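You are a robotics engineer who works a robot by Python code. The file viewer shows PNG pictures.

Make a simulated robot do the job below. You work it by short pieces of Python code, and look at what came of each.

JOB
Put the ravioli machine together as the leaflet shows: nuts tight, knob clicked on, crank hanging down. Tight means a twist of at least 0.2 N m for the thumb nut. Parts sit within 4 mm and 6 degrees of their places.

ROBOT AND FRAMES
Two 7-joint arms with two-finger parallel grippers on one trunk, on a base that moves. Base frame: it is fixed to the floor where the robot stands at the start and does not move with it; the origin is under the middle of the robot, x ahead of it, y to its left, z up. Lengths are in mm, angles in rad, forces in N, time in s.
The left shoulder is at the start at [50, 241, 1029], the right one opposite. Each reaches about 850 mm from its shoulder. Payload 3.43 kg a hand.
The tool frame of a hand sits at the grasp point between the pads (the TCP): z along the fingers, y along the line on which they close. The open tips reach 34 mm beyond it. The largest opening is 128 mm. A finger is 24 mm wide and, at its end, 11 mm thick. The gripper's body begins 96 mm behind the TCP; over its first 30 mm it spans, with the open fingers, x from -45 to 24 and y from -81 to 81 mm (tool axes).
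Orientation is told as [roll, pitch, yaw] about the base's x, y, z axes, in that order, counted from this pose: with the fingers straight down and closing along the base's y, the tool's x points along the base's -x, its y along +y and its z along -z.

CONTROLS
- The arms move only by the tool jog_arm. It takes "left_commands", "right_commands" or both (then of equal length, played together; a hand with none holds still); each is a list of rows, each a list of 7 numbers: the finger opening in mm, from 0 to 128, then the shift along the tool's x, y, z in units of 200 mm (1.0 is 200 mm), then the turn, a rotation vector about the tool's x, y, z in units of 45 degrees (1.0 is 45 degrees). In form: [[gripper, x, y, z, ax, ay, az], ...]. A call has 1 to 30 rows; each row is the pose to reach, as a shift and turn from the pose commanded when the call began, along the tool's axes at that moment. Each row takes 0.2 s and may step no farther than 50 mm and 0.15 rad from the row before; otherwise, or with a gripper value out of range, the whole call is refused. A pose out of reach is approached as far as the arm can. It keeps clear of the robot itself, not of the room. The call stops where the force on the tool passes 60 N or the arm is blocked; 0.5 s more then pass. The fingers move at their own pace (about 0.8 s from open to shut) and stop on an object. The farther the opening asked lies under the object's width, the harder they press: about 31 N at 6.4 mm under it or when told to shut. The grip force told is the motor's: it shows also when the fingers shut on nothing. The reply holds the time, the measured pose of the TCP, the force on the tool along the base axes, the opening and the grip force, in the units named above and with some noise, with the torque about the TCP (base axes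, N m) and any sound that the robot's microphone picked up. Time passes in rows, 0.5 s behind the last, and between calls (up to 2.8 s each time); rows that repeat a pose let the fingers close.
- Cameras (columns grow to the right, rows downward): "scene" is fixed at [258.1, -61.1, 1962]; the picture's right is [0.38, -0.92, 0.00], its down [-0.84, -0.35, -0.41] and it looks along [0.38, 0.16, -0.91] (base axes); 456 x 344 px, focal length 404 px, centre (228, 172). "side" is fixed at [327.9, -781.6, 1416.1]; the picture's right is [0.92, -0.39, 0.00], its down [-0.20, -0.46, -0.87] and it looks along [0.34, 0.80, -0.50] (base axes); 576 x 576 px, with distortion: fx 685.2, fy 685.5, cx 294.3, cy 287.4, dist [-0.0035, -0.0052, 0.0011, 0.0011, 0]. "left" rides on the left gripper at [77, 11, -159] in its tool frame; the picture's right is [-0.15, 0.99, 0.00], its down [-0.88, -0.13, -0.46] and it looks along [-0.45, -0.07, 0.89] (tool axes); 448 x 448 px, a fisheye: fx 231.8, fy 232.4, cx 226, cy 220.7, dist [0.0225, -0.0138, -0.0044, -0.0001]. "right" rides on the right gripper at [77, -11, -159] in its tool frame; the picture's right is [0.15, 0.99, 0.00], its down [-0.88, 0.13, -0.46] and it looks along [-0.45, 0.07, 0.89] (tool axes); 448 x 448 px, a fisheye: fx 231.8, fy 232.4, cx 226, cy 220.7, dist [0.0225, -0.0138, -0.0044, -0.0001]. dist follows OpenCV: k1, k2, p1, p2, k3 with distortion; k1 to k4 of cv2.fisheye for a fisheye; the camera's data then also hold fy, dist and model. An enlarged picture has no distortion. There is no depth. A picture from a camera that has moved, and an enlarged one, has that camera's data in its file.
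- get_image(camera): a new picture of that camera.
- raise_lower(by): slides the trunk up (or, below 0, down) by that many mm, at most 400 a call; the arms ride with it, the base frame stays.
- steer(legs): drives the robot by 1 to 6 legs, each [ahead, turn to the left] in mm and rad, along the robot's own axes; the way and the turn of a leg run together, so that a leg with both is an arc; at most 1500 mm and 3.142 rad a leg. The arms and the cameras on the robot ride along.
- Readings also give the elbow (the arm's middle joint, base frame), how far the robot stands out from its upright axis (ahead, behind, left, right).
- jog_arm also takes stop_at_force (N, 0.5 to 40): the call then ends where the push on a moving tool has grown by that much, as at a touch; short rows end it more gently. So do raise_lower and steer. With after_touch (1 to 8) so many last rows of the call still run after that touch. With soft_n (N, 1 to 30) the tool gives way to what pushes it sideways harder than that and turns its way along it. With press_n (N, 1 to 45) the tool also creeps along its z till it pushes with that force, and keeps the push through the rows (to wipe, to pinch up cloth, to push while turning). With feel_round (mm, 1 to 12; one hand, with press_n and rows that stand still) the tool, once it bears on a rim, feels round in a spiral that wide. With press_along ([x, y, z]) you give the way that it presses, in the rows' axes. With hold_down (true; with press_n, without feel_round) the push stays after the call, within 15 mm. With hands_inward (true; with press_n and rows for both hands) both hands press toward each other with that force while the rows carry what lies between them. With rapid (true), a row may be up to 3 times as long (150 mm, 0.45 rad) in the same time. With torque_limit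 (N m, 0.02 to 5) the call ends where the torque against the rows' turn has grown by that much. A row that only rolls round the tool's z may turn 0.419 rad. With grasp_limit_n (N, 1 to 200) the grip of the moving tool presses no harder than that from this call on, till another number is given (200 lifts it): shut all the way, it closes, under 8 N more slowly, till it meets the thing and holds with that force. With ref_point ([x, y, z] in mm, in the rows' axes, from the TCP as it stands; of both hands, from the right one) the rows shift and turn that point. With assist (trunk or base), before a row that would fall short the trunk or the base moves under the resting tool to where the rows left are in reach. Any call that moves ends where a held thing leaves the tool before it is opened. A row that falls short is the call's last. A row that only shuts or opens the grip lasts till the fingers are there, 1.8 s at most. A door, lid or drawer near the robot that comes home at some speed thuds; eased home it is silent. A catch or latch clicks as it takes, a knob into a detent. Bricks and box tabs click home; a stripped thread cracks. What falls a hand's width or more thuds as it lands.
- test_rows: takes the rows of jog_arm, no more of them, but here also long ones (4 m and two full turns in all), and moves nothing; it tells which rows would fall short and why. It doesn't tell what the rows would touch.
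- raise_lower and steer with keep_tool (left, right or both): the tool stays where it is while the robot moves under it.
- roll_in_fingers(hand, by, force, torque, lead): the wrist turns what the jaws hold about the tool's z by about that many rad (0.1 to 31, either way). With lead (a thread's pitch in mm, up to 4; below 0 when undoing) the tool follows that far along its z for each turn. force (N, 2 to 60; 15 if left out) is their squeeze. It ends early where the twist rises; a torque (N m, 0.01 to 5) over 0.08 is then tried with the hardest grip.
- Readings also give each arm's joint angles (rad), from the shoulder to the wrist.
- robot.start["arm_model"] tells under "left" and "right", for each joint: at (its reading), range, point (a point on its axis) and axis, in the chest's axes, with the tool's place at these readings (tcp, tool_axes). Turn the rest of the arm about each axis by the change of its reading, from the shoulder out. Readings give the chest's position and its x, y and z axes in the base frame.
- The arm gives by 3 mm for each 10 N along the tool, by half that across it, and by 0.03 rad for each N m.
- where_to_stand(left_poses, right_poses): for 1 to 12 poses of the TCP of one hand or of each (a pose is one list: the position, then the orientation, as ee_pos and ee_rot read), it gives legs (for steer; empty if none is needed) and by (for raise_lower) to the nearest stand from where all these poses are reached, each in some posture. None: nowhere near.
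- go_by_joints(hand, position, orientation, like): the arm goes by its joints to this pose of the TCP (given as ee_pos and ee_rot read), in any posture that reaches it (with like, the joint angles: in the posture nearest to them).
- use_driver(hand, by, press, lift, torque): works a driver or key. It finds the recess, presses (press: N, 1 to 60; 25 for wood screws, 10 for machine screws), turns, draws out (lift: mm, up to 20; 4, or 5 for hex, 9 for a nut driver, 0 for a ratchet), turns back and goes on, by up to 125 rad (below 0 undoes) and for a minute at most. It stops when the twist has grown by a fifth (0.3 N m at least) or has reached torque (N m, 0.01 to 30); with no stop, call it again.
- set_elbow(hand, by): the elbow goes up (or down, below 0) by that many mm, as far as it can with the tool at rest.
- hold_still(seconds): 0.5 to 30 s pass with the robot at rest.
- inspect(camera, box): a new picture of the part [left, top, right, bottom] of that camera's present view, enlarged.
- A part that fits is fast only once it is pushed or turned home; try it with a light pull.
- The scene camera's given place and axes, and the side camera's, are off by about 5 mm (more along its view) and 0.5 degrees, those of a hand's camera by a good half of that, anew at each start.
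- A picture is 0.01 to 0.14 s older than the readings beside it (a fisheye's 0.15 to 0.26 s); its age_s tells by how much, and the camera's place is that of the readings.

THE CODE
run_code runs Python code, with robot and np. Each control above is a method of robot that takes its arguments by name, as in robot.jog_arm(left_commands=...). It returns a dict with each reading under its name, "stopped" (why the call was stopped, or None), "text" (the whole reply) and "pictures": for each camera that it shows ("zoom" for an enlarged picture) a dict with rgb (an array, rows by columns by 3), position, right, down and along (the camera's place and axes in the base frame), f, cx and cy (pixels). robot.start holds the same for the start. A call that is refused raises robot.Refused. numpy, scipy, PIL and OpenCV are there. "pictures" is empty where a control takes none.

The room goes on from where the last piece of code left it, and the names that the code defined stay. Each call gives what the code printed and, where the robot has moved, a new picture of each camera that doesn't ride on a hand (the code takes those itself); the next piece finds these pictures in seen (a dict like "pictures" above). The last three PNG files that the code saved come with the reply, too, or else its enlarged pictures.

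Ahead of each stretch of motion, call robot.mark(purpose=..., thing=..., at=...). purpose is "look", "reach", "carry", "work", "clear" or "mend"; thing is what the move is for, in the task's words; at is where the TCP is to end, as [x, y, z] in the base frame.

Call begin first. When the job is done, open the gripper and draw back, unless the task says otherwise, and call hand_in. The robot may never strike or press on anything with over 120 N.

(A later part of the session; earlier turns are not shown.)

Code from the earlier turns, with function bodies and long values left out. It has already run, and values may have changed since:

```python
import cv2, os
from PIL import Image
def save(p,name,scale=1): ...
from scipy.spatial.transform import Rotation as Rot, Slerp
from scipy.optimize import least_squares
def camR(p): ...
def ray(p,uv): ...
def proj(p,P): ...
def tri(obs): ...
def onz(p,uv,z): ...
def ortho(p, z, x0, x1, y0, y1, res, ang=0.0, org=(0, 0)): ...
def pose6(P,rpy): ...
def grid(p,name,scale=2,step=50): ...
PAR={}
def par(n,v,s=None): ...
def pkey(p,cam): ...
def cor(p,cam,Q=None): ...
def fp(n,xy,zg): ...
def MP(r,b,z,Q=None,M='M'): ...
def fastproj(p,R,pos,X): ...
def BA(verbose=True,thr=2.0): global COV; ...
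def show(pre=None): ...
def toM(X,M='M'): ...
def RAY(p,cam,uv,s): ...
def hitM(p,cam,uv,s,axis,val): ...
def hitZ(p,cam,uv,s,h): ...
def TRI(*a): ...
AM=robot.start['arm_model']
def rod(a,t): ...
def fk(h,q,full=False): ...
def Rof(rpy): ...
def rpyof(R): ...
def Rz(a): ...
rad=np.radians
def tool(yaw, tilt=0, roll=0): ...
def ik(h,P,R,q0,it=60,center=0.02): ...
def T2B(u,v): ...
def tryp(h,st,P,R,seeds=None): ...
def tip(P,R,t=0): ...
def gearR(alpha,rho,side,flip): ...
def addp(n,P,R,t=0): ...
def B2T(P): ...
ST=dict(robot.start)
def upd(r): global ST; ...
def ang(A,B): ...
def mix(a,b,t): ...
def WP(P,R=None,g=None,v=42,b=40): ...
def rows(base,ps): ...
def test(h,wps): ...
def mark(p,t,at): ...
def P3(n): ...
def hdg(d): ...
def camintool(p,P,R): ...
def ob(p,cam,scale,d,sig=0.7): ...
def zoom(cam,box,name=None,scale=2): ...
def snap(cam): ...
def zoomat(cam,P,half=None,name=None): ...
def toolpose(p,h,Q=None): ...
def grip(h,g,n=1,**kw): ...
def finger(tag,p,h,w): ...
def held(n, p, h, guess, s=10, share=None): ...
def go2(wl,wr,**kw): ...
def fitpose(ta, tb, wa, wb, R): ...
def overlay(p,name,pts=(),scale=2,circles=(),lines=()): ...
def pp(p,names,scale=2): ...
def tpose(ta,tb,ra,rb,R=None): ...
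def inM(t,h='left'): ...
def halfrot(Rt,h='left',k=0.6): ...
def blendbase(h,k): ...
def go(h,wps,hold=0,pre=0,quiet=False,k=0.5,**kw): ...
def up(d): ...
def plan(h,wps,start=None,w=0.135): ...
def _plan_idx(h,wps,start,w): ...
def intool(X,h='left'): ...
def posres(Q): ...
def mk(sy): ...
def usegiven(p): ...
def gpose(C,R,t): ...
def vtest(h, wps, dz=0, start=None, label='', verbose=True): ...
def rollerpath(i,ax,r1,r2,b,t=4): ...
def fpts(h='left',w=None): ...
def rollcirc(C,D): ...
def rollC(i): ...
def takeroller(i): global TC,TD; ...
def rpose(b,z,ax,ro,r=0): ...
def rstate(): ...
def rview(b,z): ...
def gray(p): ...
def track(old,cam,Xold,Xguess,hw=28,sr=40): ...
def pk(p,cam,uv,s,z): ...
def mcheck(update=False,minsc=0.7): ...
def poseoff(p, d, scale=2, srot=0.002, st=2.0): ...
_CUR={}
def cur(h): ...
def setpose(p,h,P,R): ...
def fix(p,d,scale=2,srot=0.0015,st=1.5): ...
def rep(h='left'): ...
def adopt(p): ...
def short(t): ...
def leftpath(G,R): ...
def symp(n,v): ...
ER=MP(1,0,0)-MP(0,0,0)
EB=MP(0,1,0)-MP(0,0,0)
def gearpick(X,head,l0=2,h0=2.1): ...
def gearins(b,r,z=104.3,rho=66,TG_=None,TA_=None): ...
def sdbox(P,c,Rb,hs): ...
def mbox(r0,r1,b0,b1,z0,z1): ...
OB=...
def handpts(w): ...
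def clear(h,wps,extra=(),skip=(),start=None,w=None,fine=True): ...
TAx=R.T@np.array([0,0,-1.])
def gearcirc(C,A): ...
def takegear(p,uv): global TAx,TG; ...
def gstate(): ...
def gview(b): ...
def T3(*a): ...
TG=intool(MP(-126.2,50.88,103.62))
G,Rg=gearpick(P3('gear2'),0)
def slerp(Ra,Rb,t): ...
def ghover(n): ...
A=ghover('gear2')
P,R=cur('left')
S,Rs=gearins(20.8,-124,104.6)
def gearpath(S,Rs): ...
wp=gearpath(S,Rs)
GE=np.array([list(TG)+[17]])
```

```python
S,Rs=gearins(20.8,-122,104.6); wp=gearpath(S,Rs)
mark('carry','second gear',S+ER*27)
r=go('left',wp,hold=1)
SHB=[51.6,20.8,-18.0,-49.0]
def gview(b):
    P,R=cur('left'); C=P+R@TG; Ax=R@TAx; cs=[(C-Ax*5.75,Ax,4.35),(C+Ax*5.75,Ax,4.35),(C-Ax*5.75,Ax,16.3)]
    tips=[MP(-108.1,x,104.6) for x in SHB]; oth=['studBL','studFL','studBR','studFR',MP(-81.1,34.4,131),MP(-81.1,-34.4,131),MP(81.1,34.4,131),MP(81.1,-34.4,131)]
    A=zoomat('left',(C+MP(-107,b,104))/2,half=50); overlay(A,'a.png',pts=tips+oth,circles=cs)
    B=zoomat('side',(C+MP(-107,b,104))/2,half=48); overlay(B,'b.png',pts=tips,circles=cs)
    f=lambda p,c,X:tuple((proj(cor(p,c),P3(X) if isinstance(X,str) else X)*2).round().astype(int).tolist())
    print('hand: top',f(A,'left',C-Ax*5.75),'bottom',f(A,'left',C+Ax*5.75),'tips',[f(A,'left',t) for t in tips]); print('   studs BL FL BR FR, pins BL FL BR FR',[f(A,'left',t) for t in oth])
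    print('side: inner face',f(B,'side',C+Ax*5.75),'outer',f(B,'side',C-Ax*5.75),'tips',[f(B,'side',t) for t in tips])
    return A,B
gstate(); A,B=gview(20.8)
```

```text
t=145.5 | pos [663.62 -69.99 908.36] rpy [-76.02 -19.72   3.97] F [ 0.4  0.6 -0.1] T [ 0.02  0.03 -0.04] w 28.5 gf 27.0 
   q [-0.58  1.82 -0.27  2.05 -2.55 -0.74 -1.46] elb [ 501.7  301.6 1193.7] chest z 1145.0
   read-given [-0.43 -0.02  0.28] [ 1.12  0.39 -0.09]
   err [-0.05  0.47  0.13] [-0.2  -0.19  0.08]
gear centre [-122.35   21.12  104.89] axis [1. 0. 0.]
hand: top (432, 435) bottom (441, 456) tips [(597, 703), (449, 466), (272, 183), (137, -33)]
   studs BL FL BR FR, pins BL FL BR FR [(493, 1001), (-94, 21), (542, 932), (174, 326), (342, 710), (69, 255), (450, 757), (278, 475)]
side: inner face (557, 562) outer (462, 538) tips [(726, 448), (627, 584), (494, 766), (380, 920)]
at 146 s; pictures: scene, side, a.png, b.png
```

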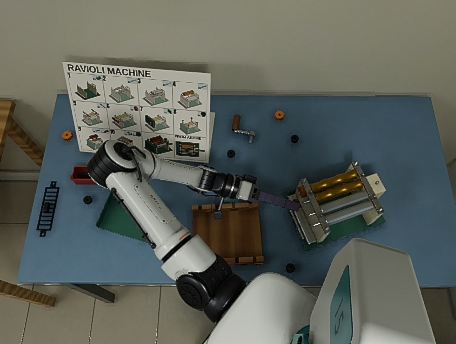

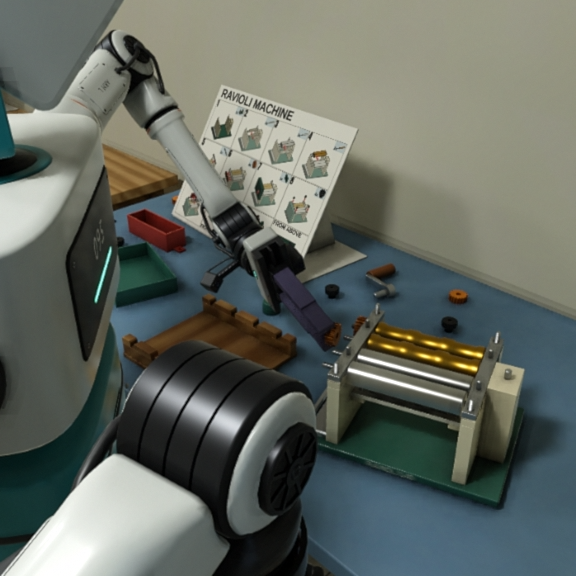

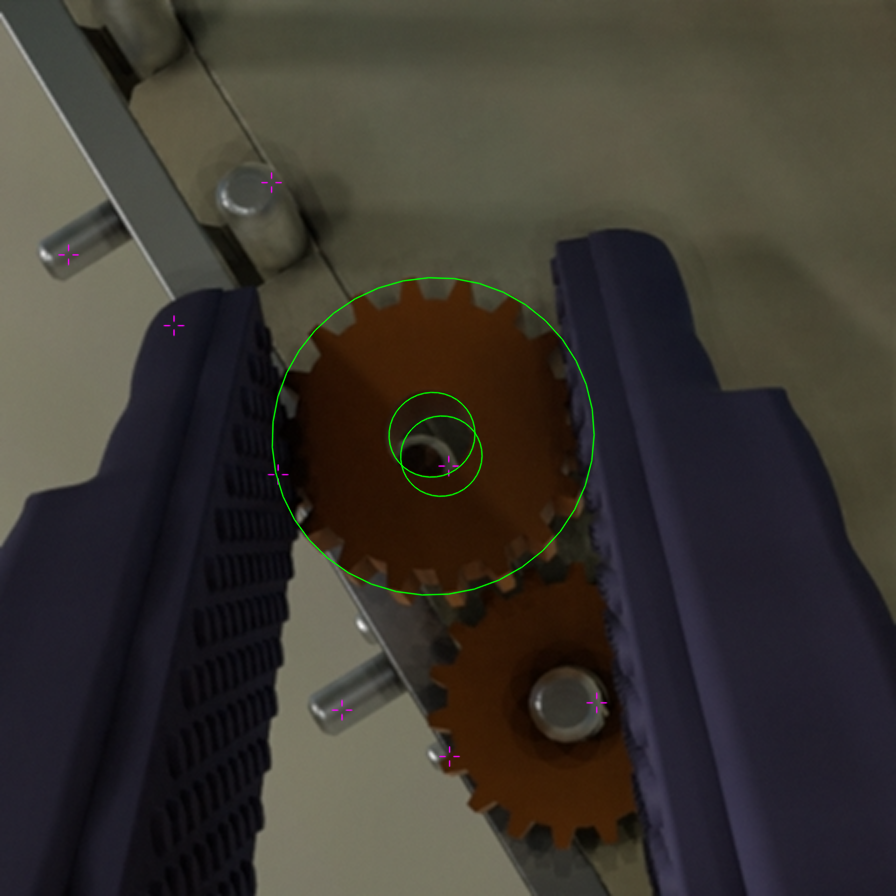

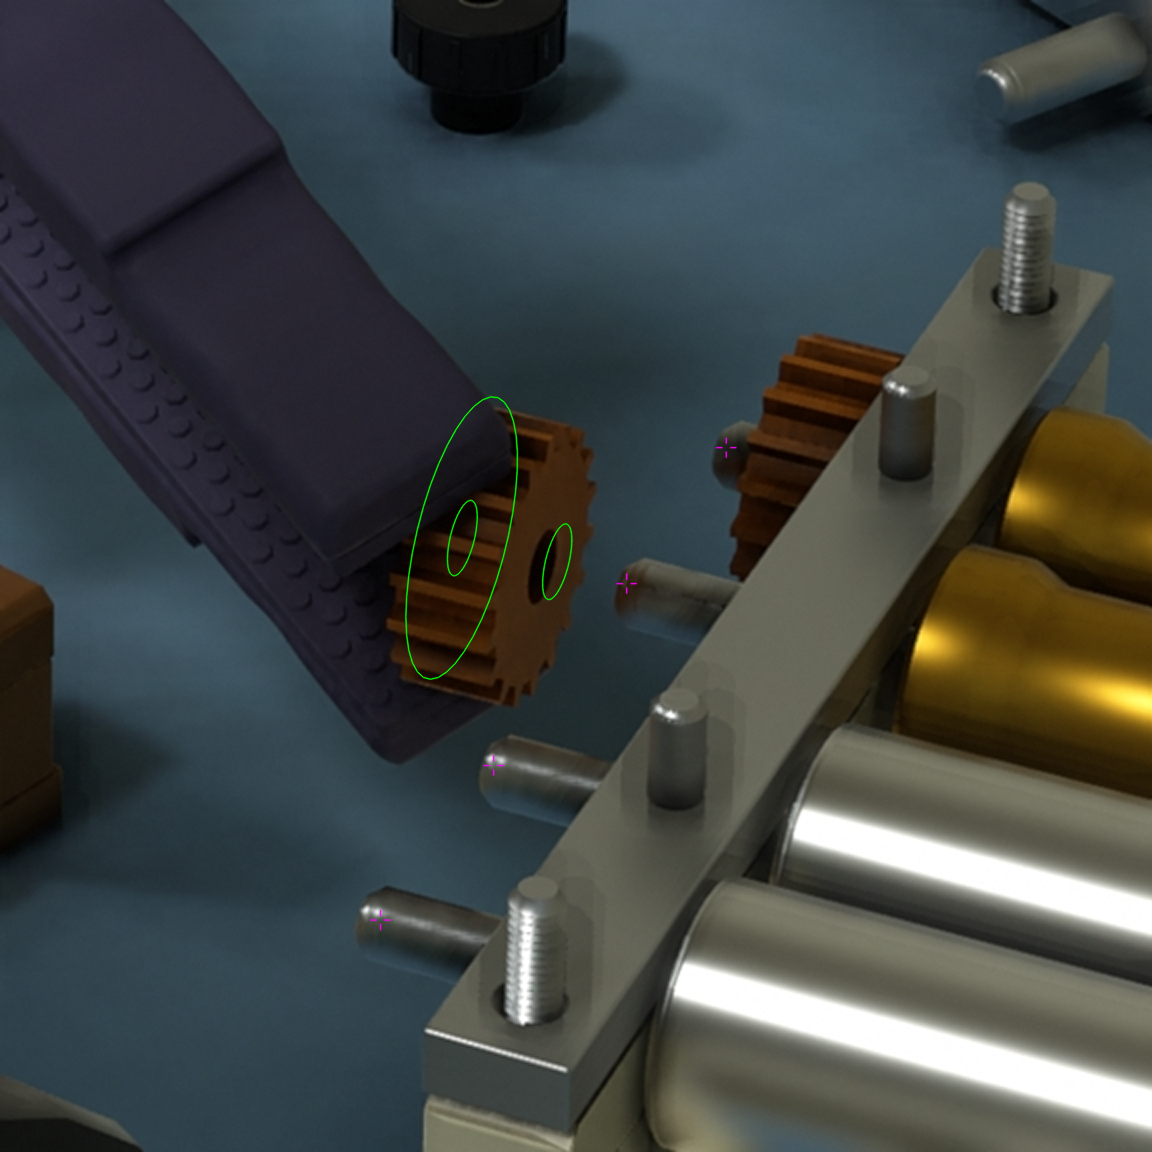

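```python
im=cv2.resize(A['rgb'][170:270,170:270],None,fx=8,fy=8,interpolation=cv2.INTER_CUBIC); Image.fromarray(np.clip(im*1.8,0,255).astype(np.uint8)).save('a.png')
def fix2(p,d,B=None,side=None,srot=0.002,st=2.5):
    # hand pose from hand picture, plus tool points seen in side picture
    h=p['cam']; q=cor(p,h); R=camR(q); P,Rt=cur(h)
    def pose(x):
        E=cv2.Rodrigues(x[3:].copy())[0]; return q['position']+x[:3]+E@(P-q['position']),E@Rt,E
    def f(x):
        P2,R2,E=pose(x)
        o=[(fastproj(q,E@R,q['position']+x[:3],P3(n) if isinstance(n,str) else np.array(n))*2-np.array(uv))/1.5 for n,uv in d]
        if side: o+=[(proj(cor(B,'side'),P2+R2@t)*2-np.array(uv))/2 for t,uv in side]
        return np.concatenate(o+[x[:3]/st,x[3:]/srot])
    r=least_squares(f,np.zeros(6)); P2,R2,E=pose(r.x); _CUR[(h,ST['time'])]=(P2,R2); setpose(p,h,P2,R2)
    print('pose fixed by (M)',toM(P2)-toM(P),'rot',r.x[3:]*1000,'res',r.fun[:-6]*1.5)
fix2(A,[(MP(-108.1,51.6,104.6),(564,704)),(MP(-108.1,20.8,104.6),(421,466)),(MP(-81.1,34.4,131),(320,714)),(MP(-81.1,-34.4,131),(48,261)),(MP(81.1,34.4,131),(433,757))],B,[(TG+TAx*5.75,(543,567))])
gstate(); print([hitM(A,'left',uv,2,0,-108.1) for uv in [(564,704),(421,466),(246,190)]])
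print('tip3',toM(T3((A,'left',(246,190),2),(B,'side',(491,769),2))))
print('tip4',hitM(B,'side',(369,918),2,2,104.4))
```

```text
pose fixed by (M) [-2.42  1.89 -2.74] rot [ 1.21  0.19 -0.57] res [ 2.36 -0.93 -0.31  3.34 -2.16 -3.33  0.06 -0.63  0.67  0.34 -0.22  1.44]
gear centre [-124.78   22.99  102.11] axis [1. 0. 0.]
[array([-108.1 ,   51.55,  104.87]), array([-108.1 ,   20.49,  104.37]), array([-108.1 ,  -17.94,  104.66])]
  tri res ([0.27305305665331014, 0.27305305665338564],)
tip3 [-108.21  -18.1   104.46]
tip4 [-109.44  -48.93  104.4 ]
at 146 s; pictures: a.png
```

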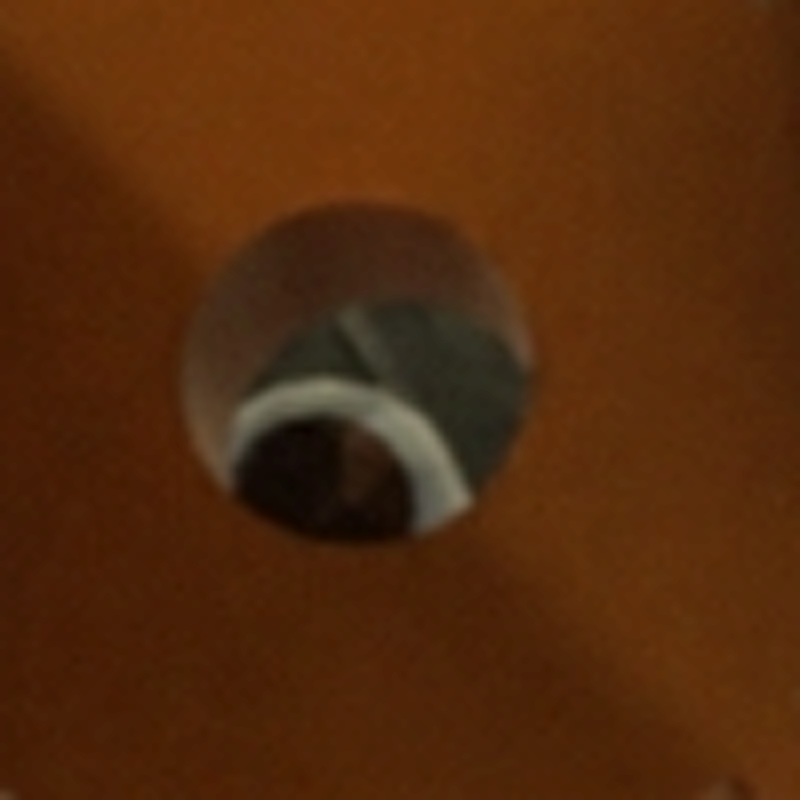

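```python
def gearpush(A,uvtip,uvbore,name,do=True):
    C=inM(TG); t=hitM(A,'left',uvtip,2,0,-108.1); b=hitM(A,'left',uvbore,2,0,C[0]-5.75)
    dd=t-b; print('tip',t,'bore',b,'C',C)
    P,R=cur('left'); d=EB*dd[1]+up(dd[2]); L=-94.75-C[0]; s=-108.1-5.75-C[0]
    wp=[WP(P+d+ER*max(s-6,1),R,v=4,b=0),WP(P+d+ER*(L+1.5),R,v=4)]
    if do:
        mark('work',name,wp[-1]['P']); r=go('left',wp,k=1,stop_at_force=4); print(r['stopped']); gstate()
    return wp
gearpush(A,(421,461.5),(429.5,433.3),'second gear')
A,B=gview(20.8)
```

```text
tip [-108.1    20.06  104.11] bore [-130.53   22.74  102.22] C [-124.78   22.99  102.11]
t=148.3 | pos [681.06 -94.17 909.58] rpy [-76.1  -19.69   4.  ] F [ 0.1  1.5 -0.6] T [0.02 0.01 0.02] w 28.5 gf 26.9 
   q [-0.87  1.86  0.04  2.02 -2.47 -0.7  -1.49] elb [ 522.7  286.  1189.6] chest z 1146.7
   > stopped in row 10 (left hand): the force on the tool changed by as much as was asked; the commanded pose now lies on the row's line, as far along as the tool got
   read-given [ 0.08 -1.45  0.24] [ 0.35 -1.97  2.  ]
   err [-1.2  -1.81  2.08] [-0.14  0.01  0.03]
stopped in row 10 (left hand): the force on the tool changed by as much as was asked; the commanded pose now lies on the row's line, as far along as the tool got
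gear centre [-92.67  18.22 106.15] axis [1.   0.   0.01]
hand: top (431, 453) bottom (441, 474) tips [(621, 721), (450, 447), (246, 123), (93, -122)]
   studs BL FL BR FR, pins BL FL BR FR [(500, 1061), (-160, -48), (550, 967), (155, 315), (328, 729), (21, 214), (450, 778), (266, 475)]
side: inner face (678, 605) outer (580, 581) tips [(606, 424), (507, 560), (374, 742), (261, 896)]
at 148 s; pictures: scene, side, a.png, b.png
```

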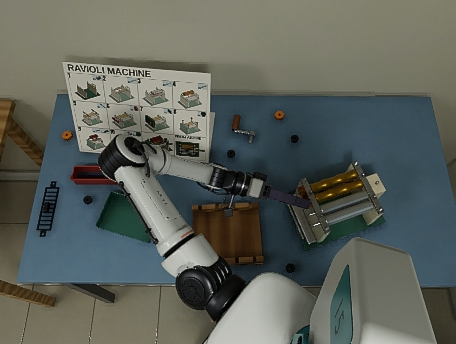

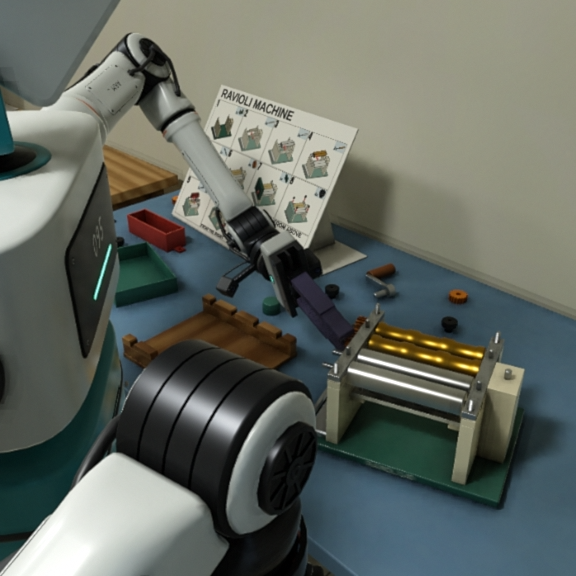

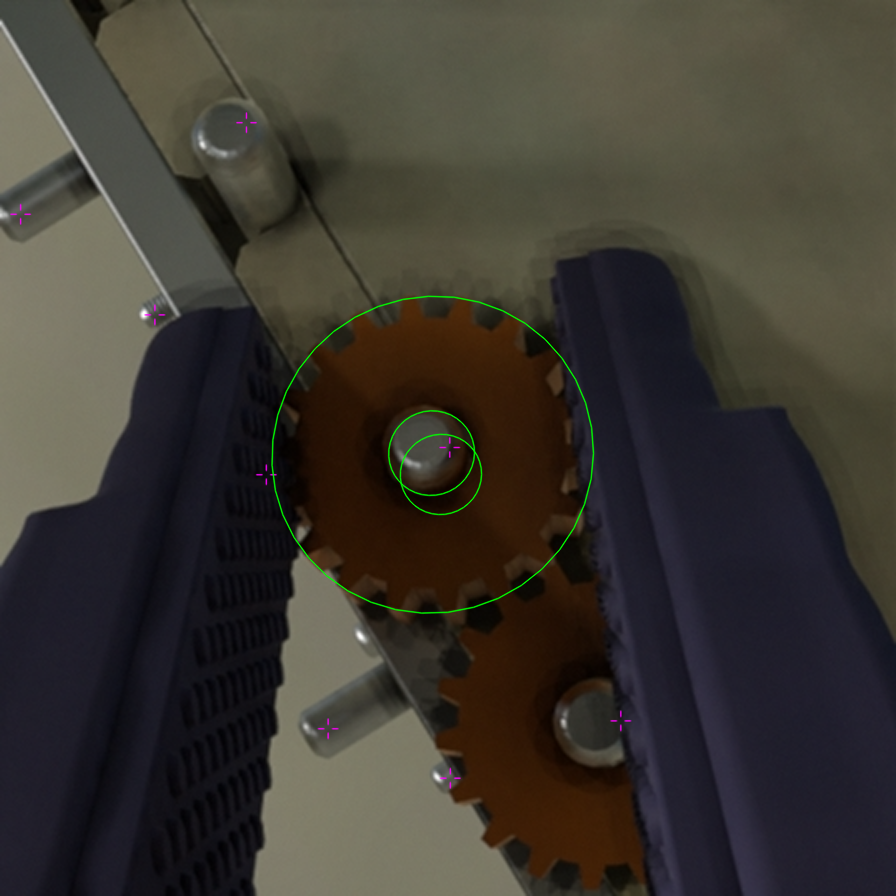

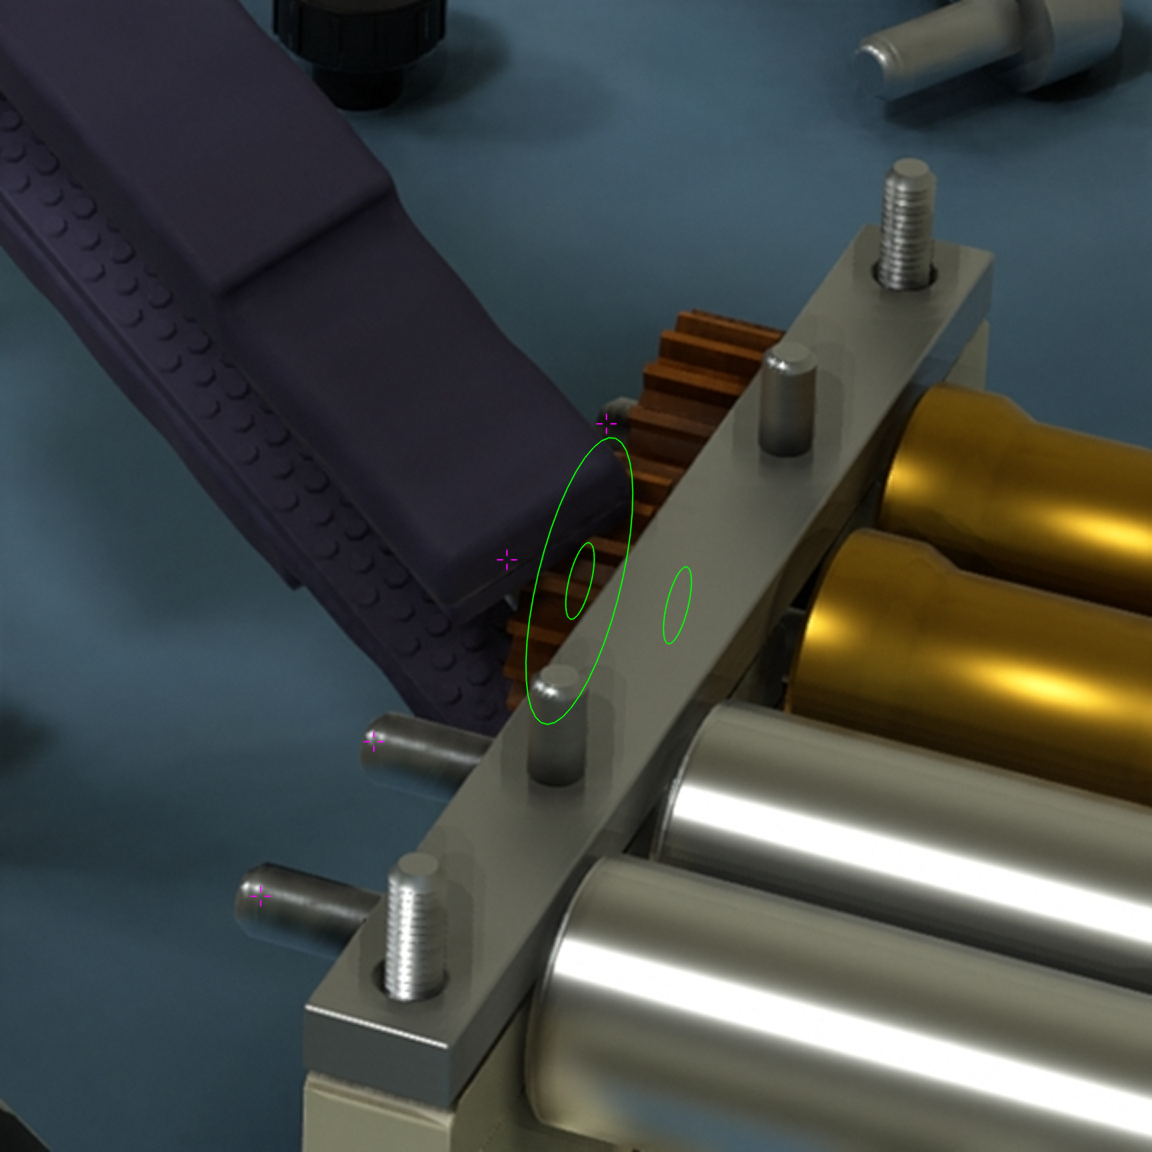

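```python
OB['gears']=mbox(-101,-89,5,68,88,121)
def gearleave(n,head=0):
    G,Rg=gearpick(P3(n),head); P,R=cur('left'); f=np.array([np.cos(rad(head)),np.sin(rad(head)),0])
    return G,Rg,[WP(P-ER*24,R,g=36,v=14,b=8),WP(P-ER*50+EB*30+up(28),slerp(R,Rg,.15),g=44,v=30,b=30),WP(G+up(70)-f*25,slerp(R,Rg,.93),g=44,v=42,b=25),WP(G+up(20),Rg,g=44,v=25)]
G,Rg,wp=gearleave('gear3')
clear('left',wp); r=test('left',wp+[WP(G,Rg)])
if 'short' not in r['text']:
    mark('clear','second gear',wp[0]['P']); grip('left',36)
    mark('reach','third gear',G)
    r=go('left',wp,hold=1); A=ghover('gear3')
    B=zoomat('side',MP(-100,10,104),half=48,name='b.png')
```

```text
clearance {'frame': (11.5, 0.0, (-6, 19, 28)), 'shafts': (4.1, 0.0, (-6, 19, 28)), 'rack': (22.5, 0.02, (16, 68, -104)), 'table': (25.3, 0.98, (-6, 28, 28)), 'gears': (-0.5, 0.0, (-6, 19, 28))}
25 rows: every row is in reach
t=149.1 | pos [681.06 -94.23 909.65] rpy [-76.1 -19.7   4. ] F [-0.5 -0.2 -0.4] T [0.01 0.02 0.01] w 36.7 gf 0.0 
   q [-0.86  1.86  0.04  2.02 -2.47 -0.7  -1.48] elb [ 522.7  286.  1189.6] chest z 1146.7
   read-given [ 0.09 -1.35  0.31] [ 0.44 -1.8   2.03]
t=154.5 | pos [983.08  49.11 856.77] rpy [ -0.26  34.84 179.81] F [-0.2  0.   0.9] T [ 0.   -0.02 -0.04] w 44.6 gf 0.1 
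   q [ 0.79  0.8  -0.59  1.35  0.67 -1.25 -2.59] elb [ 583.   182.3 1000.1] chest z 1146.7
   read-given [-0.77 -0.42  1.06] [ 1.78 -1.4   0.87]
   err [ 0.09 -0.29  0.61] [ 0.22  0.16 -0.04]
pred [444.68 452.64]
at 155 s; pictures: scene, side, a.png, b.png
```

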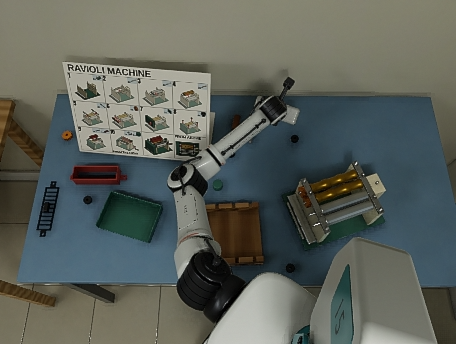

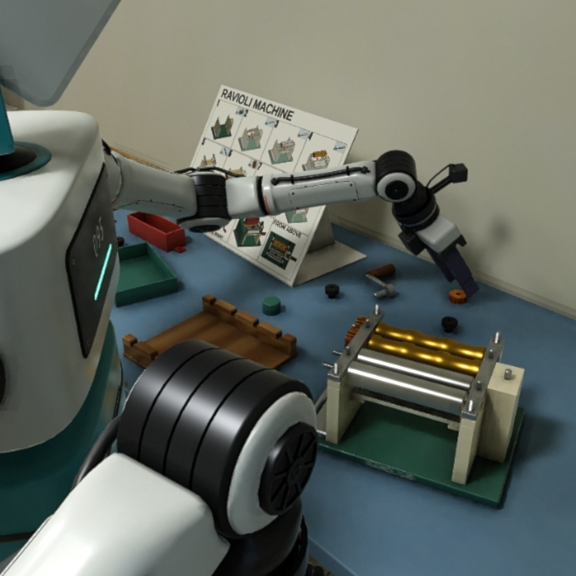

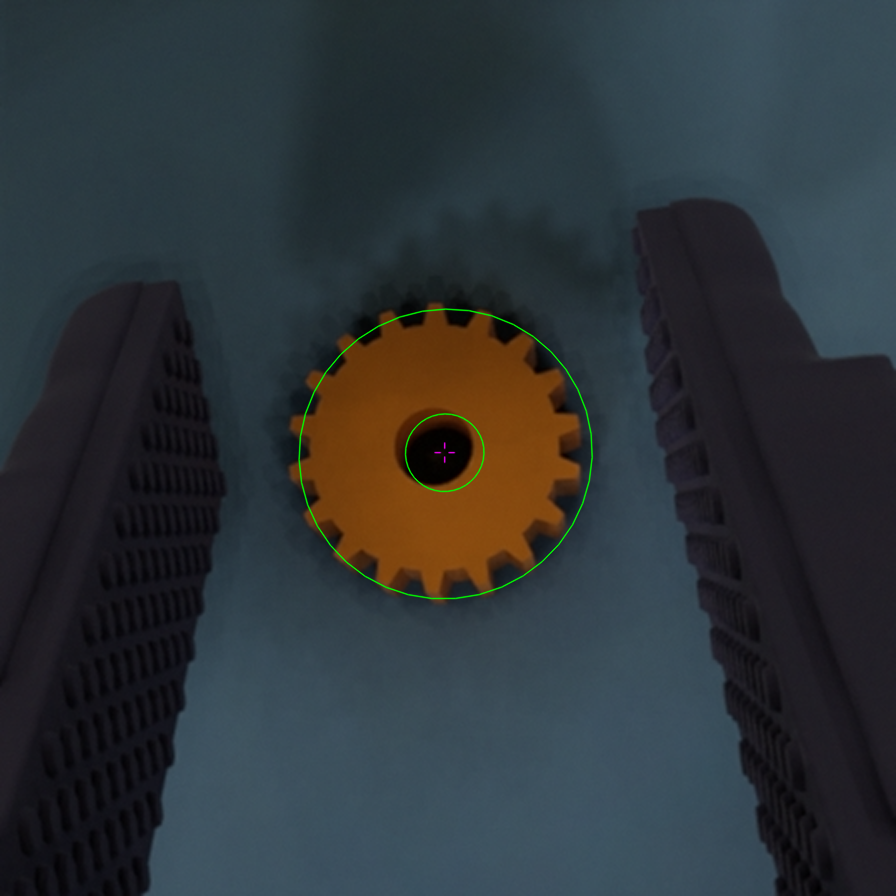

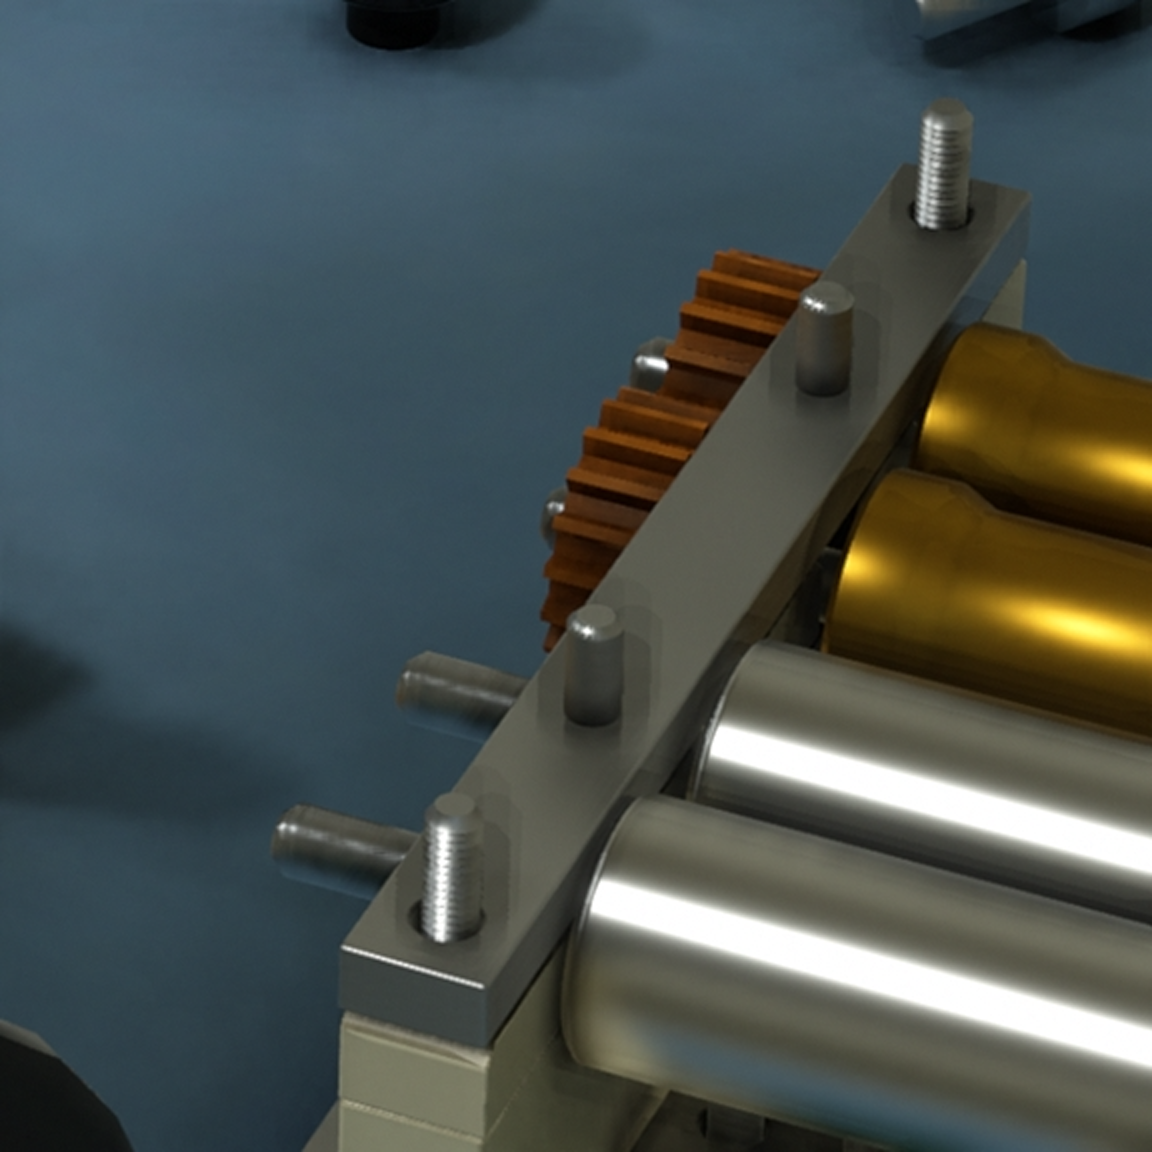

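```python
X=hitZ(A,'left',(433.5,447),2,PAR['hgear'][0]); print(X,P3('gear3'))
G,Rg=gearpick(X,0)
r=go('left',[WP(G,Rg,g=44,v=10)],k=1,stop_at_force=5)
grip('left',20)
A=zoomat('left',X,half=50); overlay(A,'a.png',pts=[X],circles=[(X,[0,0,1],4.35),(X,[0,0,1],16.25)]); print('pred',proj(cor(A,'left'),X)*2)
```

```text
[996.32  50.54 809.96] [995.52  49.4  809.96]
t=155.7 | pos [983.77  51.88 835.6 ] rpy [   0.16   35.07 -179.91] F [-0.4  0.2  0.4] T [-0.01  0.    0.02] w 44.6 gf 0.0 
   q [ 0.75  0.79 -0.56  1.32  0.65 -1.2  -2.6 ] elb [581.  184.7 988.8] chest z 1146.3
   read-given [-0.54  0.44  0.2 ] [-1.42  0.06  2.04]
   err [-0.03  1.34 -0.56] [-0.13 -0.07 -0.  ]
t=156.4 | pos [983.76  51.94 835.45] rpy [   0.16   35.06 -179.9 ] F [ 0.6 -0.4  0.1] T [-0.05  0.02 -0.01] w 29.2 gf 26.3 
   q [ 0.75  0.79 -0.56  1.32  0.65 -1.2  -2.6 ] elb [581.  184.7 988.8] chest z 1146.3
   read-given [-0.52  0.32  0.1 ] [-1.51 -0.04  1.88]
pred [443.02 458.37]
at 156 s; pictures: scene, side, a.png
```

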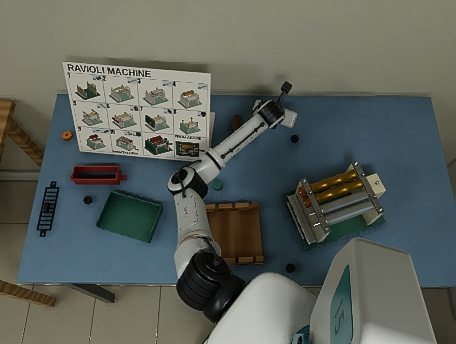

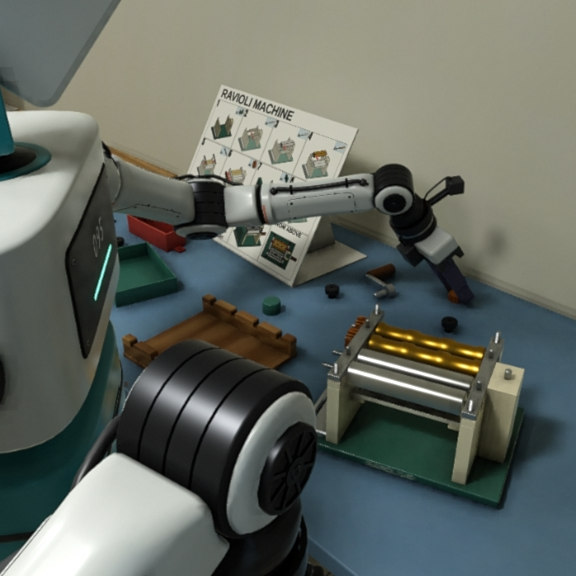

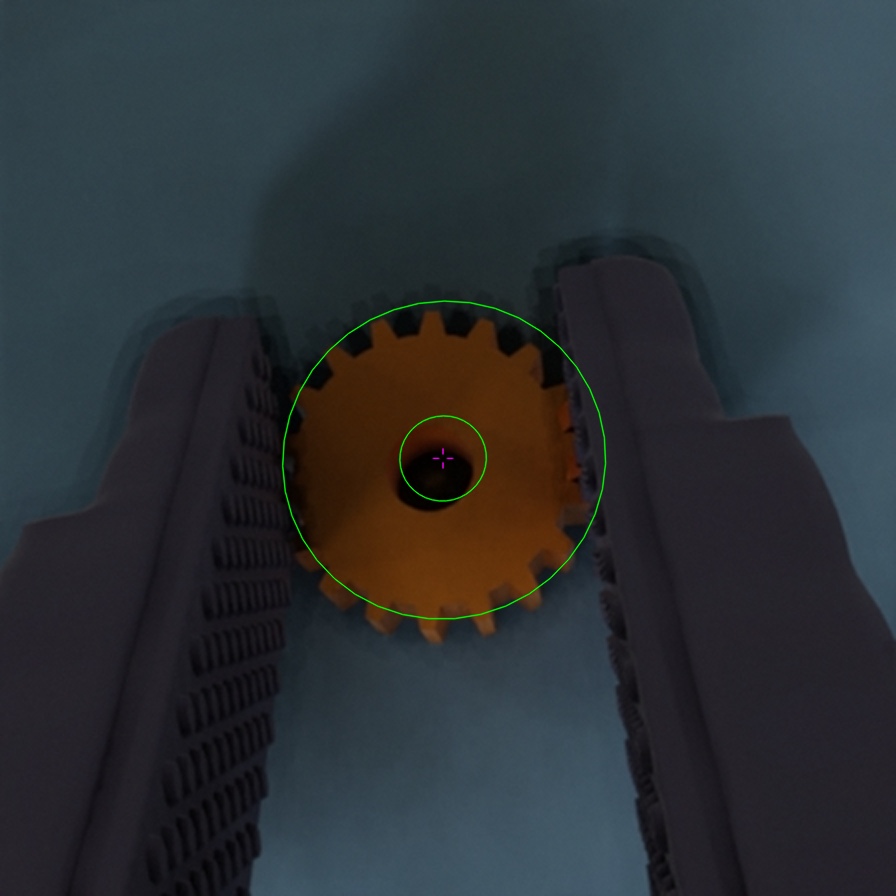

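```python
takegear(A,(431,469))
S,Rs=gearins(-18.1-1.6,-122+1.5,104.5+1.8)
P,R=cur('left')
wp=[WP(P+up(40)-np.array([8,0,0]),R,v=30,b=20),WP(P+up(90)+(S-P)*[.25,.15,0],slerp(R,Rs,.12),v=42,b=40),WP(S-ER*32+EB*35+up(28),slerp(R,Rs,.87),v=42,b=25),WP(S-ER*8,Rs,v=25,b=6),WP(S,Rs,v=10)]
GE=np.array([list(TG)+[17]])
clear('left',wp,extra=GE); r=test('left',wp+[WP(S+ER*31,Rs)])
```

```text
gear in tool [-8.4  -0.01 32.27] [-0.57 -0.    0.82]
  clearance {'frame': (14.5, 0.98, (-8, 0, 32)), 'shafts': (-4.5, 0.98, (-8, 0, 32)), 'rack': (23.2, 0.98, (16, 68, -104)), 'table': (-3.3, 0.0, (-8, 0, 32)), 'gears': (14.5, 0.98, (-8, 0, 32))}
26 rows: every row is in reach
at 156 s; pictures: scene, side
```

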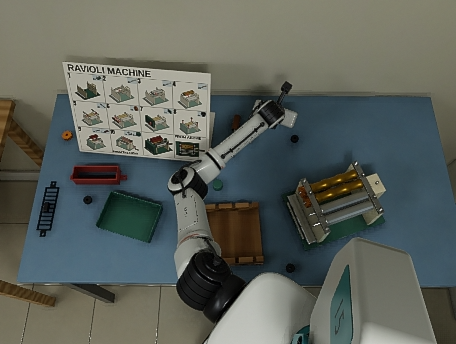

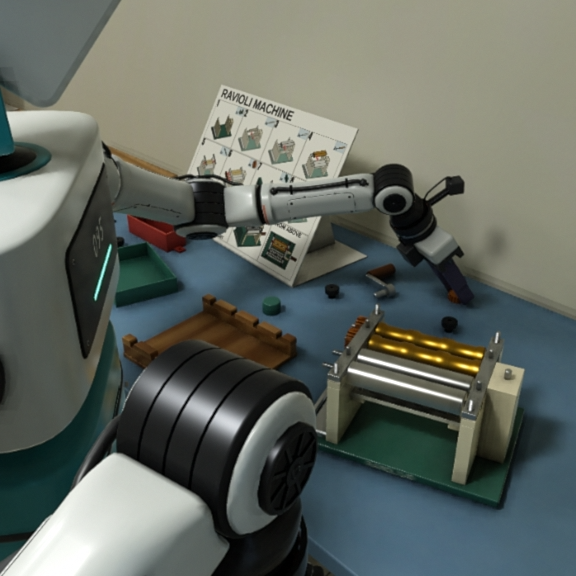

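```python
print(AM['left']['range'])
def simq(h,ps,q0,gain=0.0,qref=None,W=None):
    c=np.array(ST['chest position']); Rb=np.array(ST['chest axes']).T; rg=np.array(AM[h]['range']); q=np.array(q0,float); out=[]
    for P,R,*_ in ps:
        Pc=Rb.T@(P-c); Rc=Rb.T@R
        for k in range(8):
            p,r,pts,ax=fk(h,q,True)
            e=np.r_[(Pc-p)/300,Rot.from_matrix(Rc@r.T).as_rotvec()]
            J=np.vstack([np.cross(ax,p-pts).T/300,ax.T]); Jp=J.T@np.linalg.inv(J@J.T+1e-4*np.eye(6))
            dq=Jp@e
            if gain: dq+=(np.eye(7)-np.linalg.pinv(J)@J)@(qref-q)*gain
            q=np.clip(q+dq*min(1,.3/abs(dq).max()),rg[:,0],rg[:,1])
        out.append((q.copy(),pts@Rb.T+c))
    return out
o=simq('left',plan('left',wp),ST['left_joint angles'])
for q,pts in o[::2]: print(q,pts[3].round(),pts[5].round())
```

```text
[[-1.15192, 2.96706], [-0.40143, 2.56563], [-2.56563, 2.56563], [0.03491, 2.51327], [-2.86234, 2.86234], [-2.00713, 2.00713], [-3.00197, 3.00197]]
[ 0.75  0.81 -0.55  1.37  0.66 -1.24 -2.59] [581. 187. 996.] [ 845.   52. 1044.]
[ 0.65  0.96 -0.52  1.71  0.66 -1.28 -2.55] [ 554.  228. 1008.] [ 783.   46. 1078.]
[ 0.46  1.14 -0.49  2.02  0.58 -1.16 -2.51] [ 516.  271. 1030.] [ 711.   46. 1076.]
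[ 0.25  1.31 -0.46  2.18  0.39 -0.94 -2.45] [ 486.  301. 1064.] [ 661.   56. 1054.]
[ 0.01  1.48 -0.42  2.28  0.03 -0.74 -2.25] [ 469.  318. 1111.] [ 622.   72. 1029.]
[-0.15  1.66 -0.49  2.33 -0.52 -0.68 -1.89] [ 471.  319. 1162.] [ 592.   91. 1007.]
[-0.15  1.74 -0.65  2.33 -1.   -0.71 -1.69] [ 472.  316. 1185.] [571. 111. 988.]
[-0.17  1.79 -0.75  2.31 -1.37 -0.76 -1.6 ] [ 474.  314. 1198.] [558. 131. 975.]
[-0.21  1.83 -0.79  2.29 -1.67 -0.8  -1.58] [ 476.  311. 1208.] [553. 147. 968.]
[-0.24  1.87 -0.79  2.27 -1.91 -0.84 -1.6 ] [ 480.  306. 1219.] [552. 159. 967.]
[-0.27  1.89 -0.75  2.26 -2.12 -0.82 -1.65] [ 484.  303. 1224.] [560. 161. 970.]
[-0.36  1.81 -0.56  2.21 -2.38 -0.68 -1.61] [ 486.  308. 1200.] [583. 144. 967.]
[-0.49  1.72 -0.32  2.18 -2.6  -0.57 -1.47] [ 485.  312. 1172.] [600. 127. 965.]
at 156 s; pictures: none, as the robot has not moved
```

```python
Pp=np.array([681.06,-94.23,909.65]); Rp=Rof(np.radians([-76.1,-19.7,4.0]))
wq=[WP(Pp-ER*24,Rp,v=14,b=8),WP(Pp-ER*50+EB*30+up(28),slerp(Rp,Rg,.15),v=30,b=30),WP(G+up(70)-np.array([25,0,0]),slerp(Rp,Rg,.93),v=42,b=25),WP(G+up(20),Rg,v=25)]
o2=simq('left',plan('left',wq,start=(Pp,Rp)),[-0.86,1.86,0.04,2.02,-2.47,-0.7,-1.48])
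for q,pts in o2[::3]+o2[-1:]: print(q,pts[3].round())
```

```text
[-0.79  1.83 -0.04  2.04 -2.5  -0.7  -1.48] [ 517.  294. 1188.]
[-0.36  1.85 -0.59  2.13 -2.27 -0.81 -1.52] [ 490.  304. 1212.]
[-0.27  1.86 -0.72  2.18 -1.94 -0.84 -1.49] [ 483.  306. 1215.]
[-0.22  1.78 -0.69  2.19 -1.57 -0.73 -1.46] [ 476.  313. 1193.]
[-0.16  1.68 -0.57  2.2  -1.   -0.59 -1.65] [ 471.  319. 1166.]
[-0.05  1.45 -0.39  2.15 -0.08 -0.58 -2.28] [ 467.  317. 1100.]
[ 0.34  1.22 -0.5   1.99  0.46 -0.88 -2.59] [ 498.  287. 1043.]
[ 0.64  0.98 -0.53  1.7   0.65 -1.19 -2.63] [ 550.  234. 1012.]
[ 0.77  0.8  -0.56  1.36  0.66 -1.25 -2.6 ] [584. 184. 998.]
[ 0.77  0.8  -0.56  1.36  0.66 -1.25 -2.6 ] [584. 184. 998.]
at 156 s; pictures: none, as the robot has not moved
```

```python
S,Rs=gearins(-18.1-1.6,-122,104.5+1.8)
wp=[WP(P+up(40)-np.array([8,0,0]),R,v=30,b=20),WP(P+up(90)+(S-P)*[.25,.15,0],slerp(R,Rs,.12),v=42,b=40),WP(S-ER*32+EB*35+up(28),slerp(R,Rs,.87),v=42,b=25),WP(S-ER*8,Rs,v=25,b=6),WP(S,Rs,v=10)]
mark('carry','third gear',S+ER*27)
r=go('left',wp,hold=1)
SHB=[51.6,20.5,-18.1,-49.0]
gstate(); A,B=gview(-18.1)
def crop(A,c=(220,220),n=50,f='c.png',g=1.8):
    im=cv2.resize(A['rgb'][c[1]-n:c[1]+n,c[0]-n:c[0]+n],None,fx=400//n,fy=400//n,interpolation=cv2.INTER_CUBIC); Image.fromarray(np.clip(im*g,0,255).astype(np.uint8)).save(f)
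crop(A)
```

```text
t=161.9 | pos [634.54 -99.53 909.39] rpy [-75.56 -19.13   3.8 ] F [ 0.1 -0.1 -1. ] T [-0.02  0.03  0.01] w 29.2 gf 26.3 
   q [-0.54  1.75 -0.29  2.18 -2.56 -0.59 -1.5 ] elb [ 489.2  308.8 1177.7] chest z 1146.3
   read-given [-0.88  0.46  0.42] [ 1.21 -0.08  1.51]
   err [ 1.   -0.57 -0.16] [-0.03  0.24 -0.06]
gear centre [-120.94  -19.38  106.1 ] axis [ 1. -0. -0.]
hand: top (422, 433) bottom (431, 454) tips [(803, 1032), (642, 773), (453, 469), (310, 238)]
   studs BL FL BR FR, pins BL FL BR FR [(669, 1311), (45, 259), (635, 1114), (254, 481), (508, 998), (217, 509), (539, 931), (362, 637)]
side: inner face (561, 564) outer (463, 538) tips [(859, 267), (758, 404), (626, 586), (513, 740)]
at 162 s; pictures: scene, side, a.png, b.png, c.png
```

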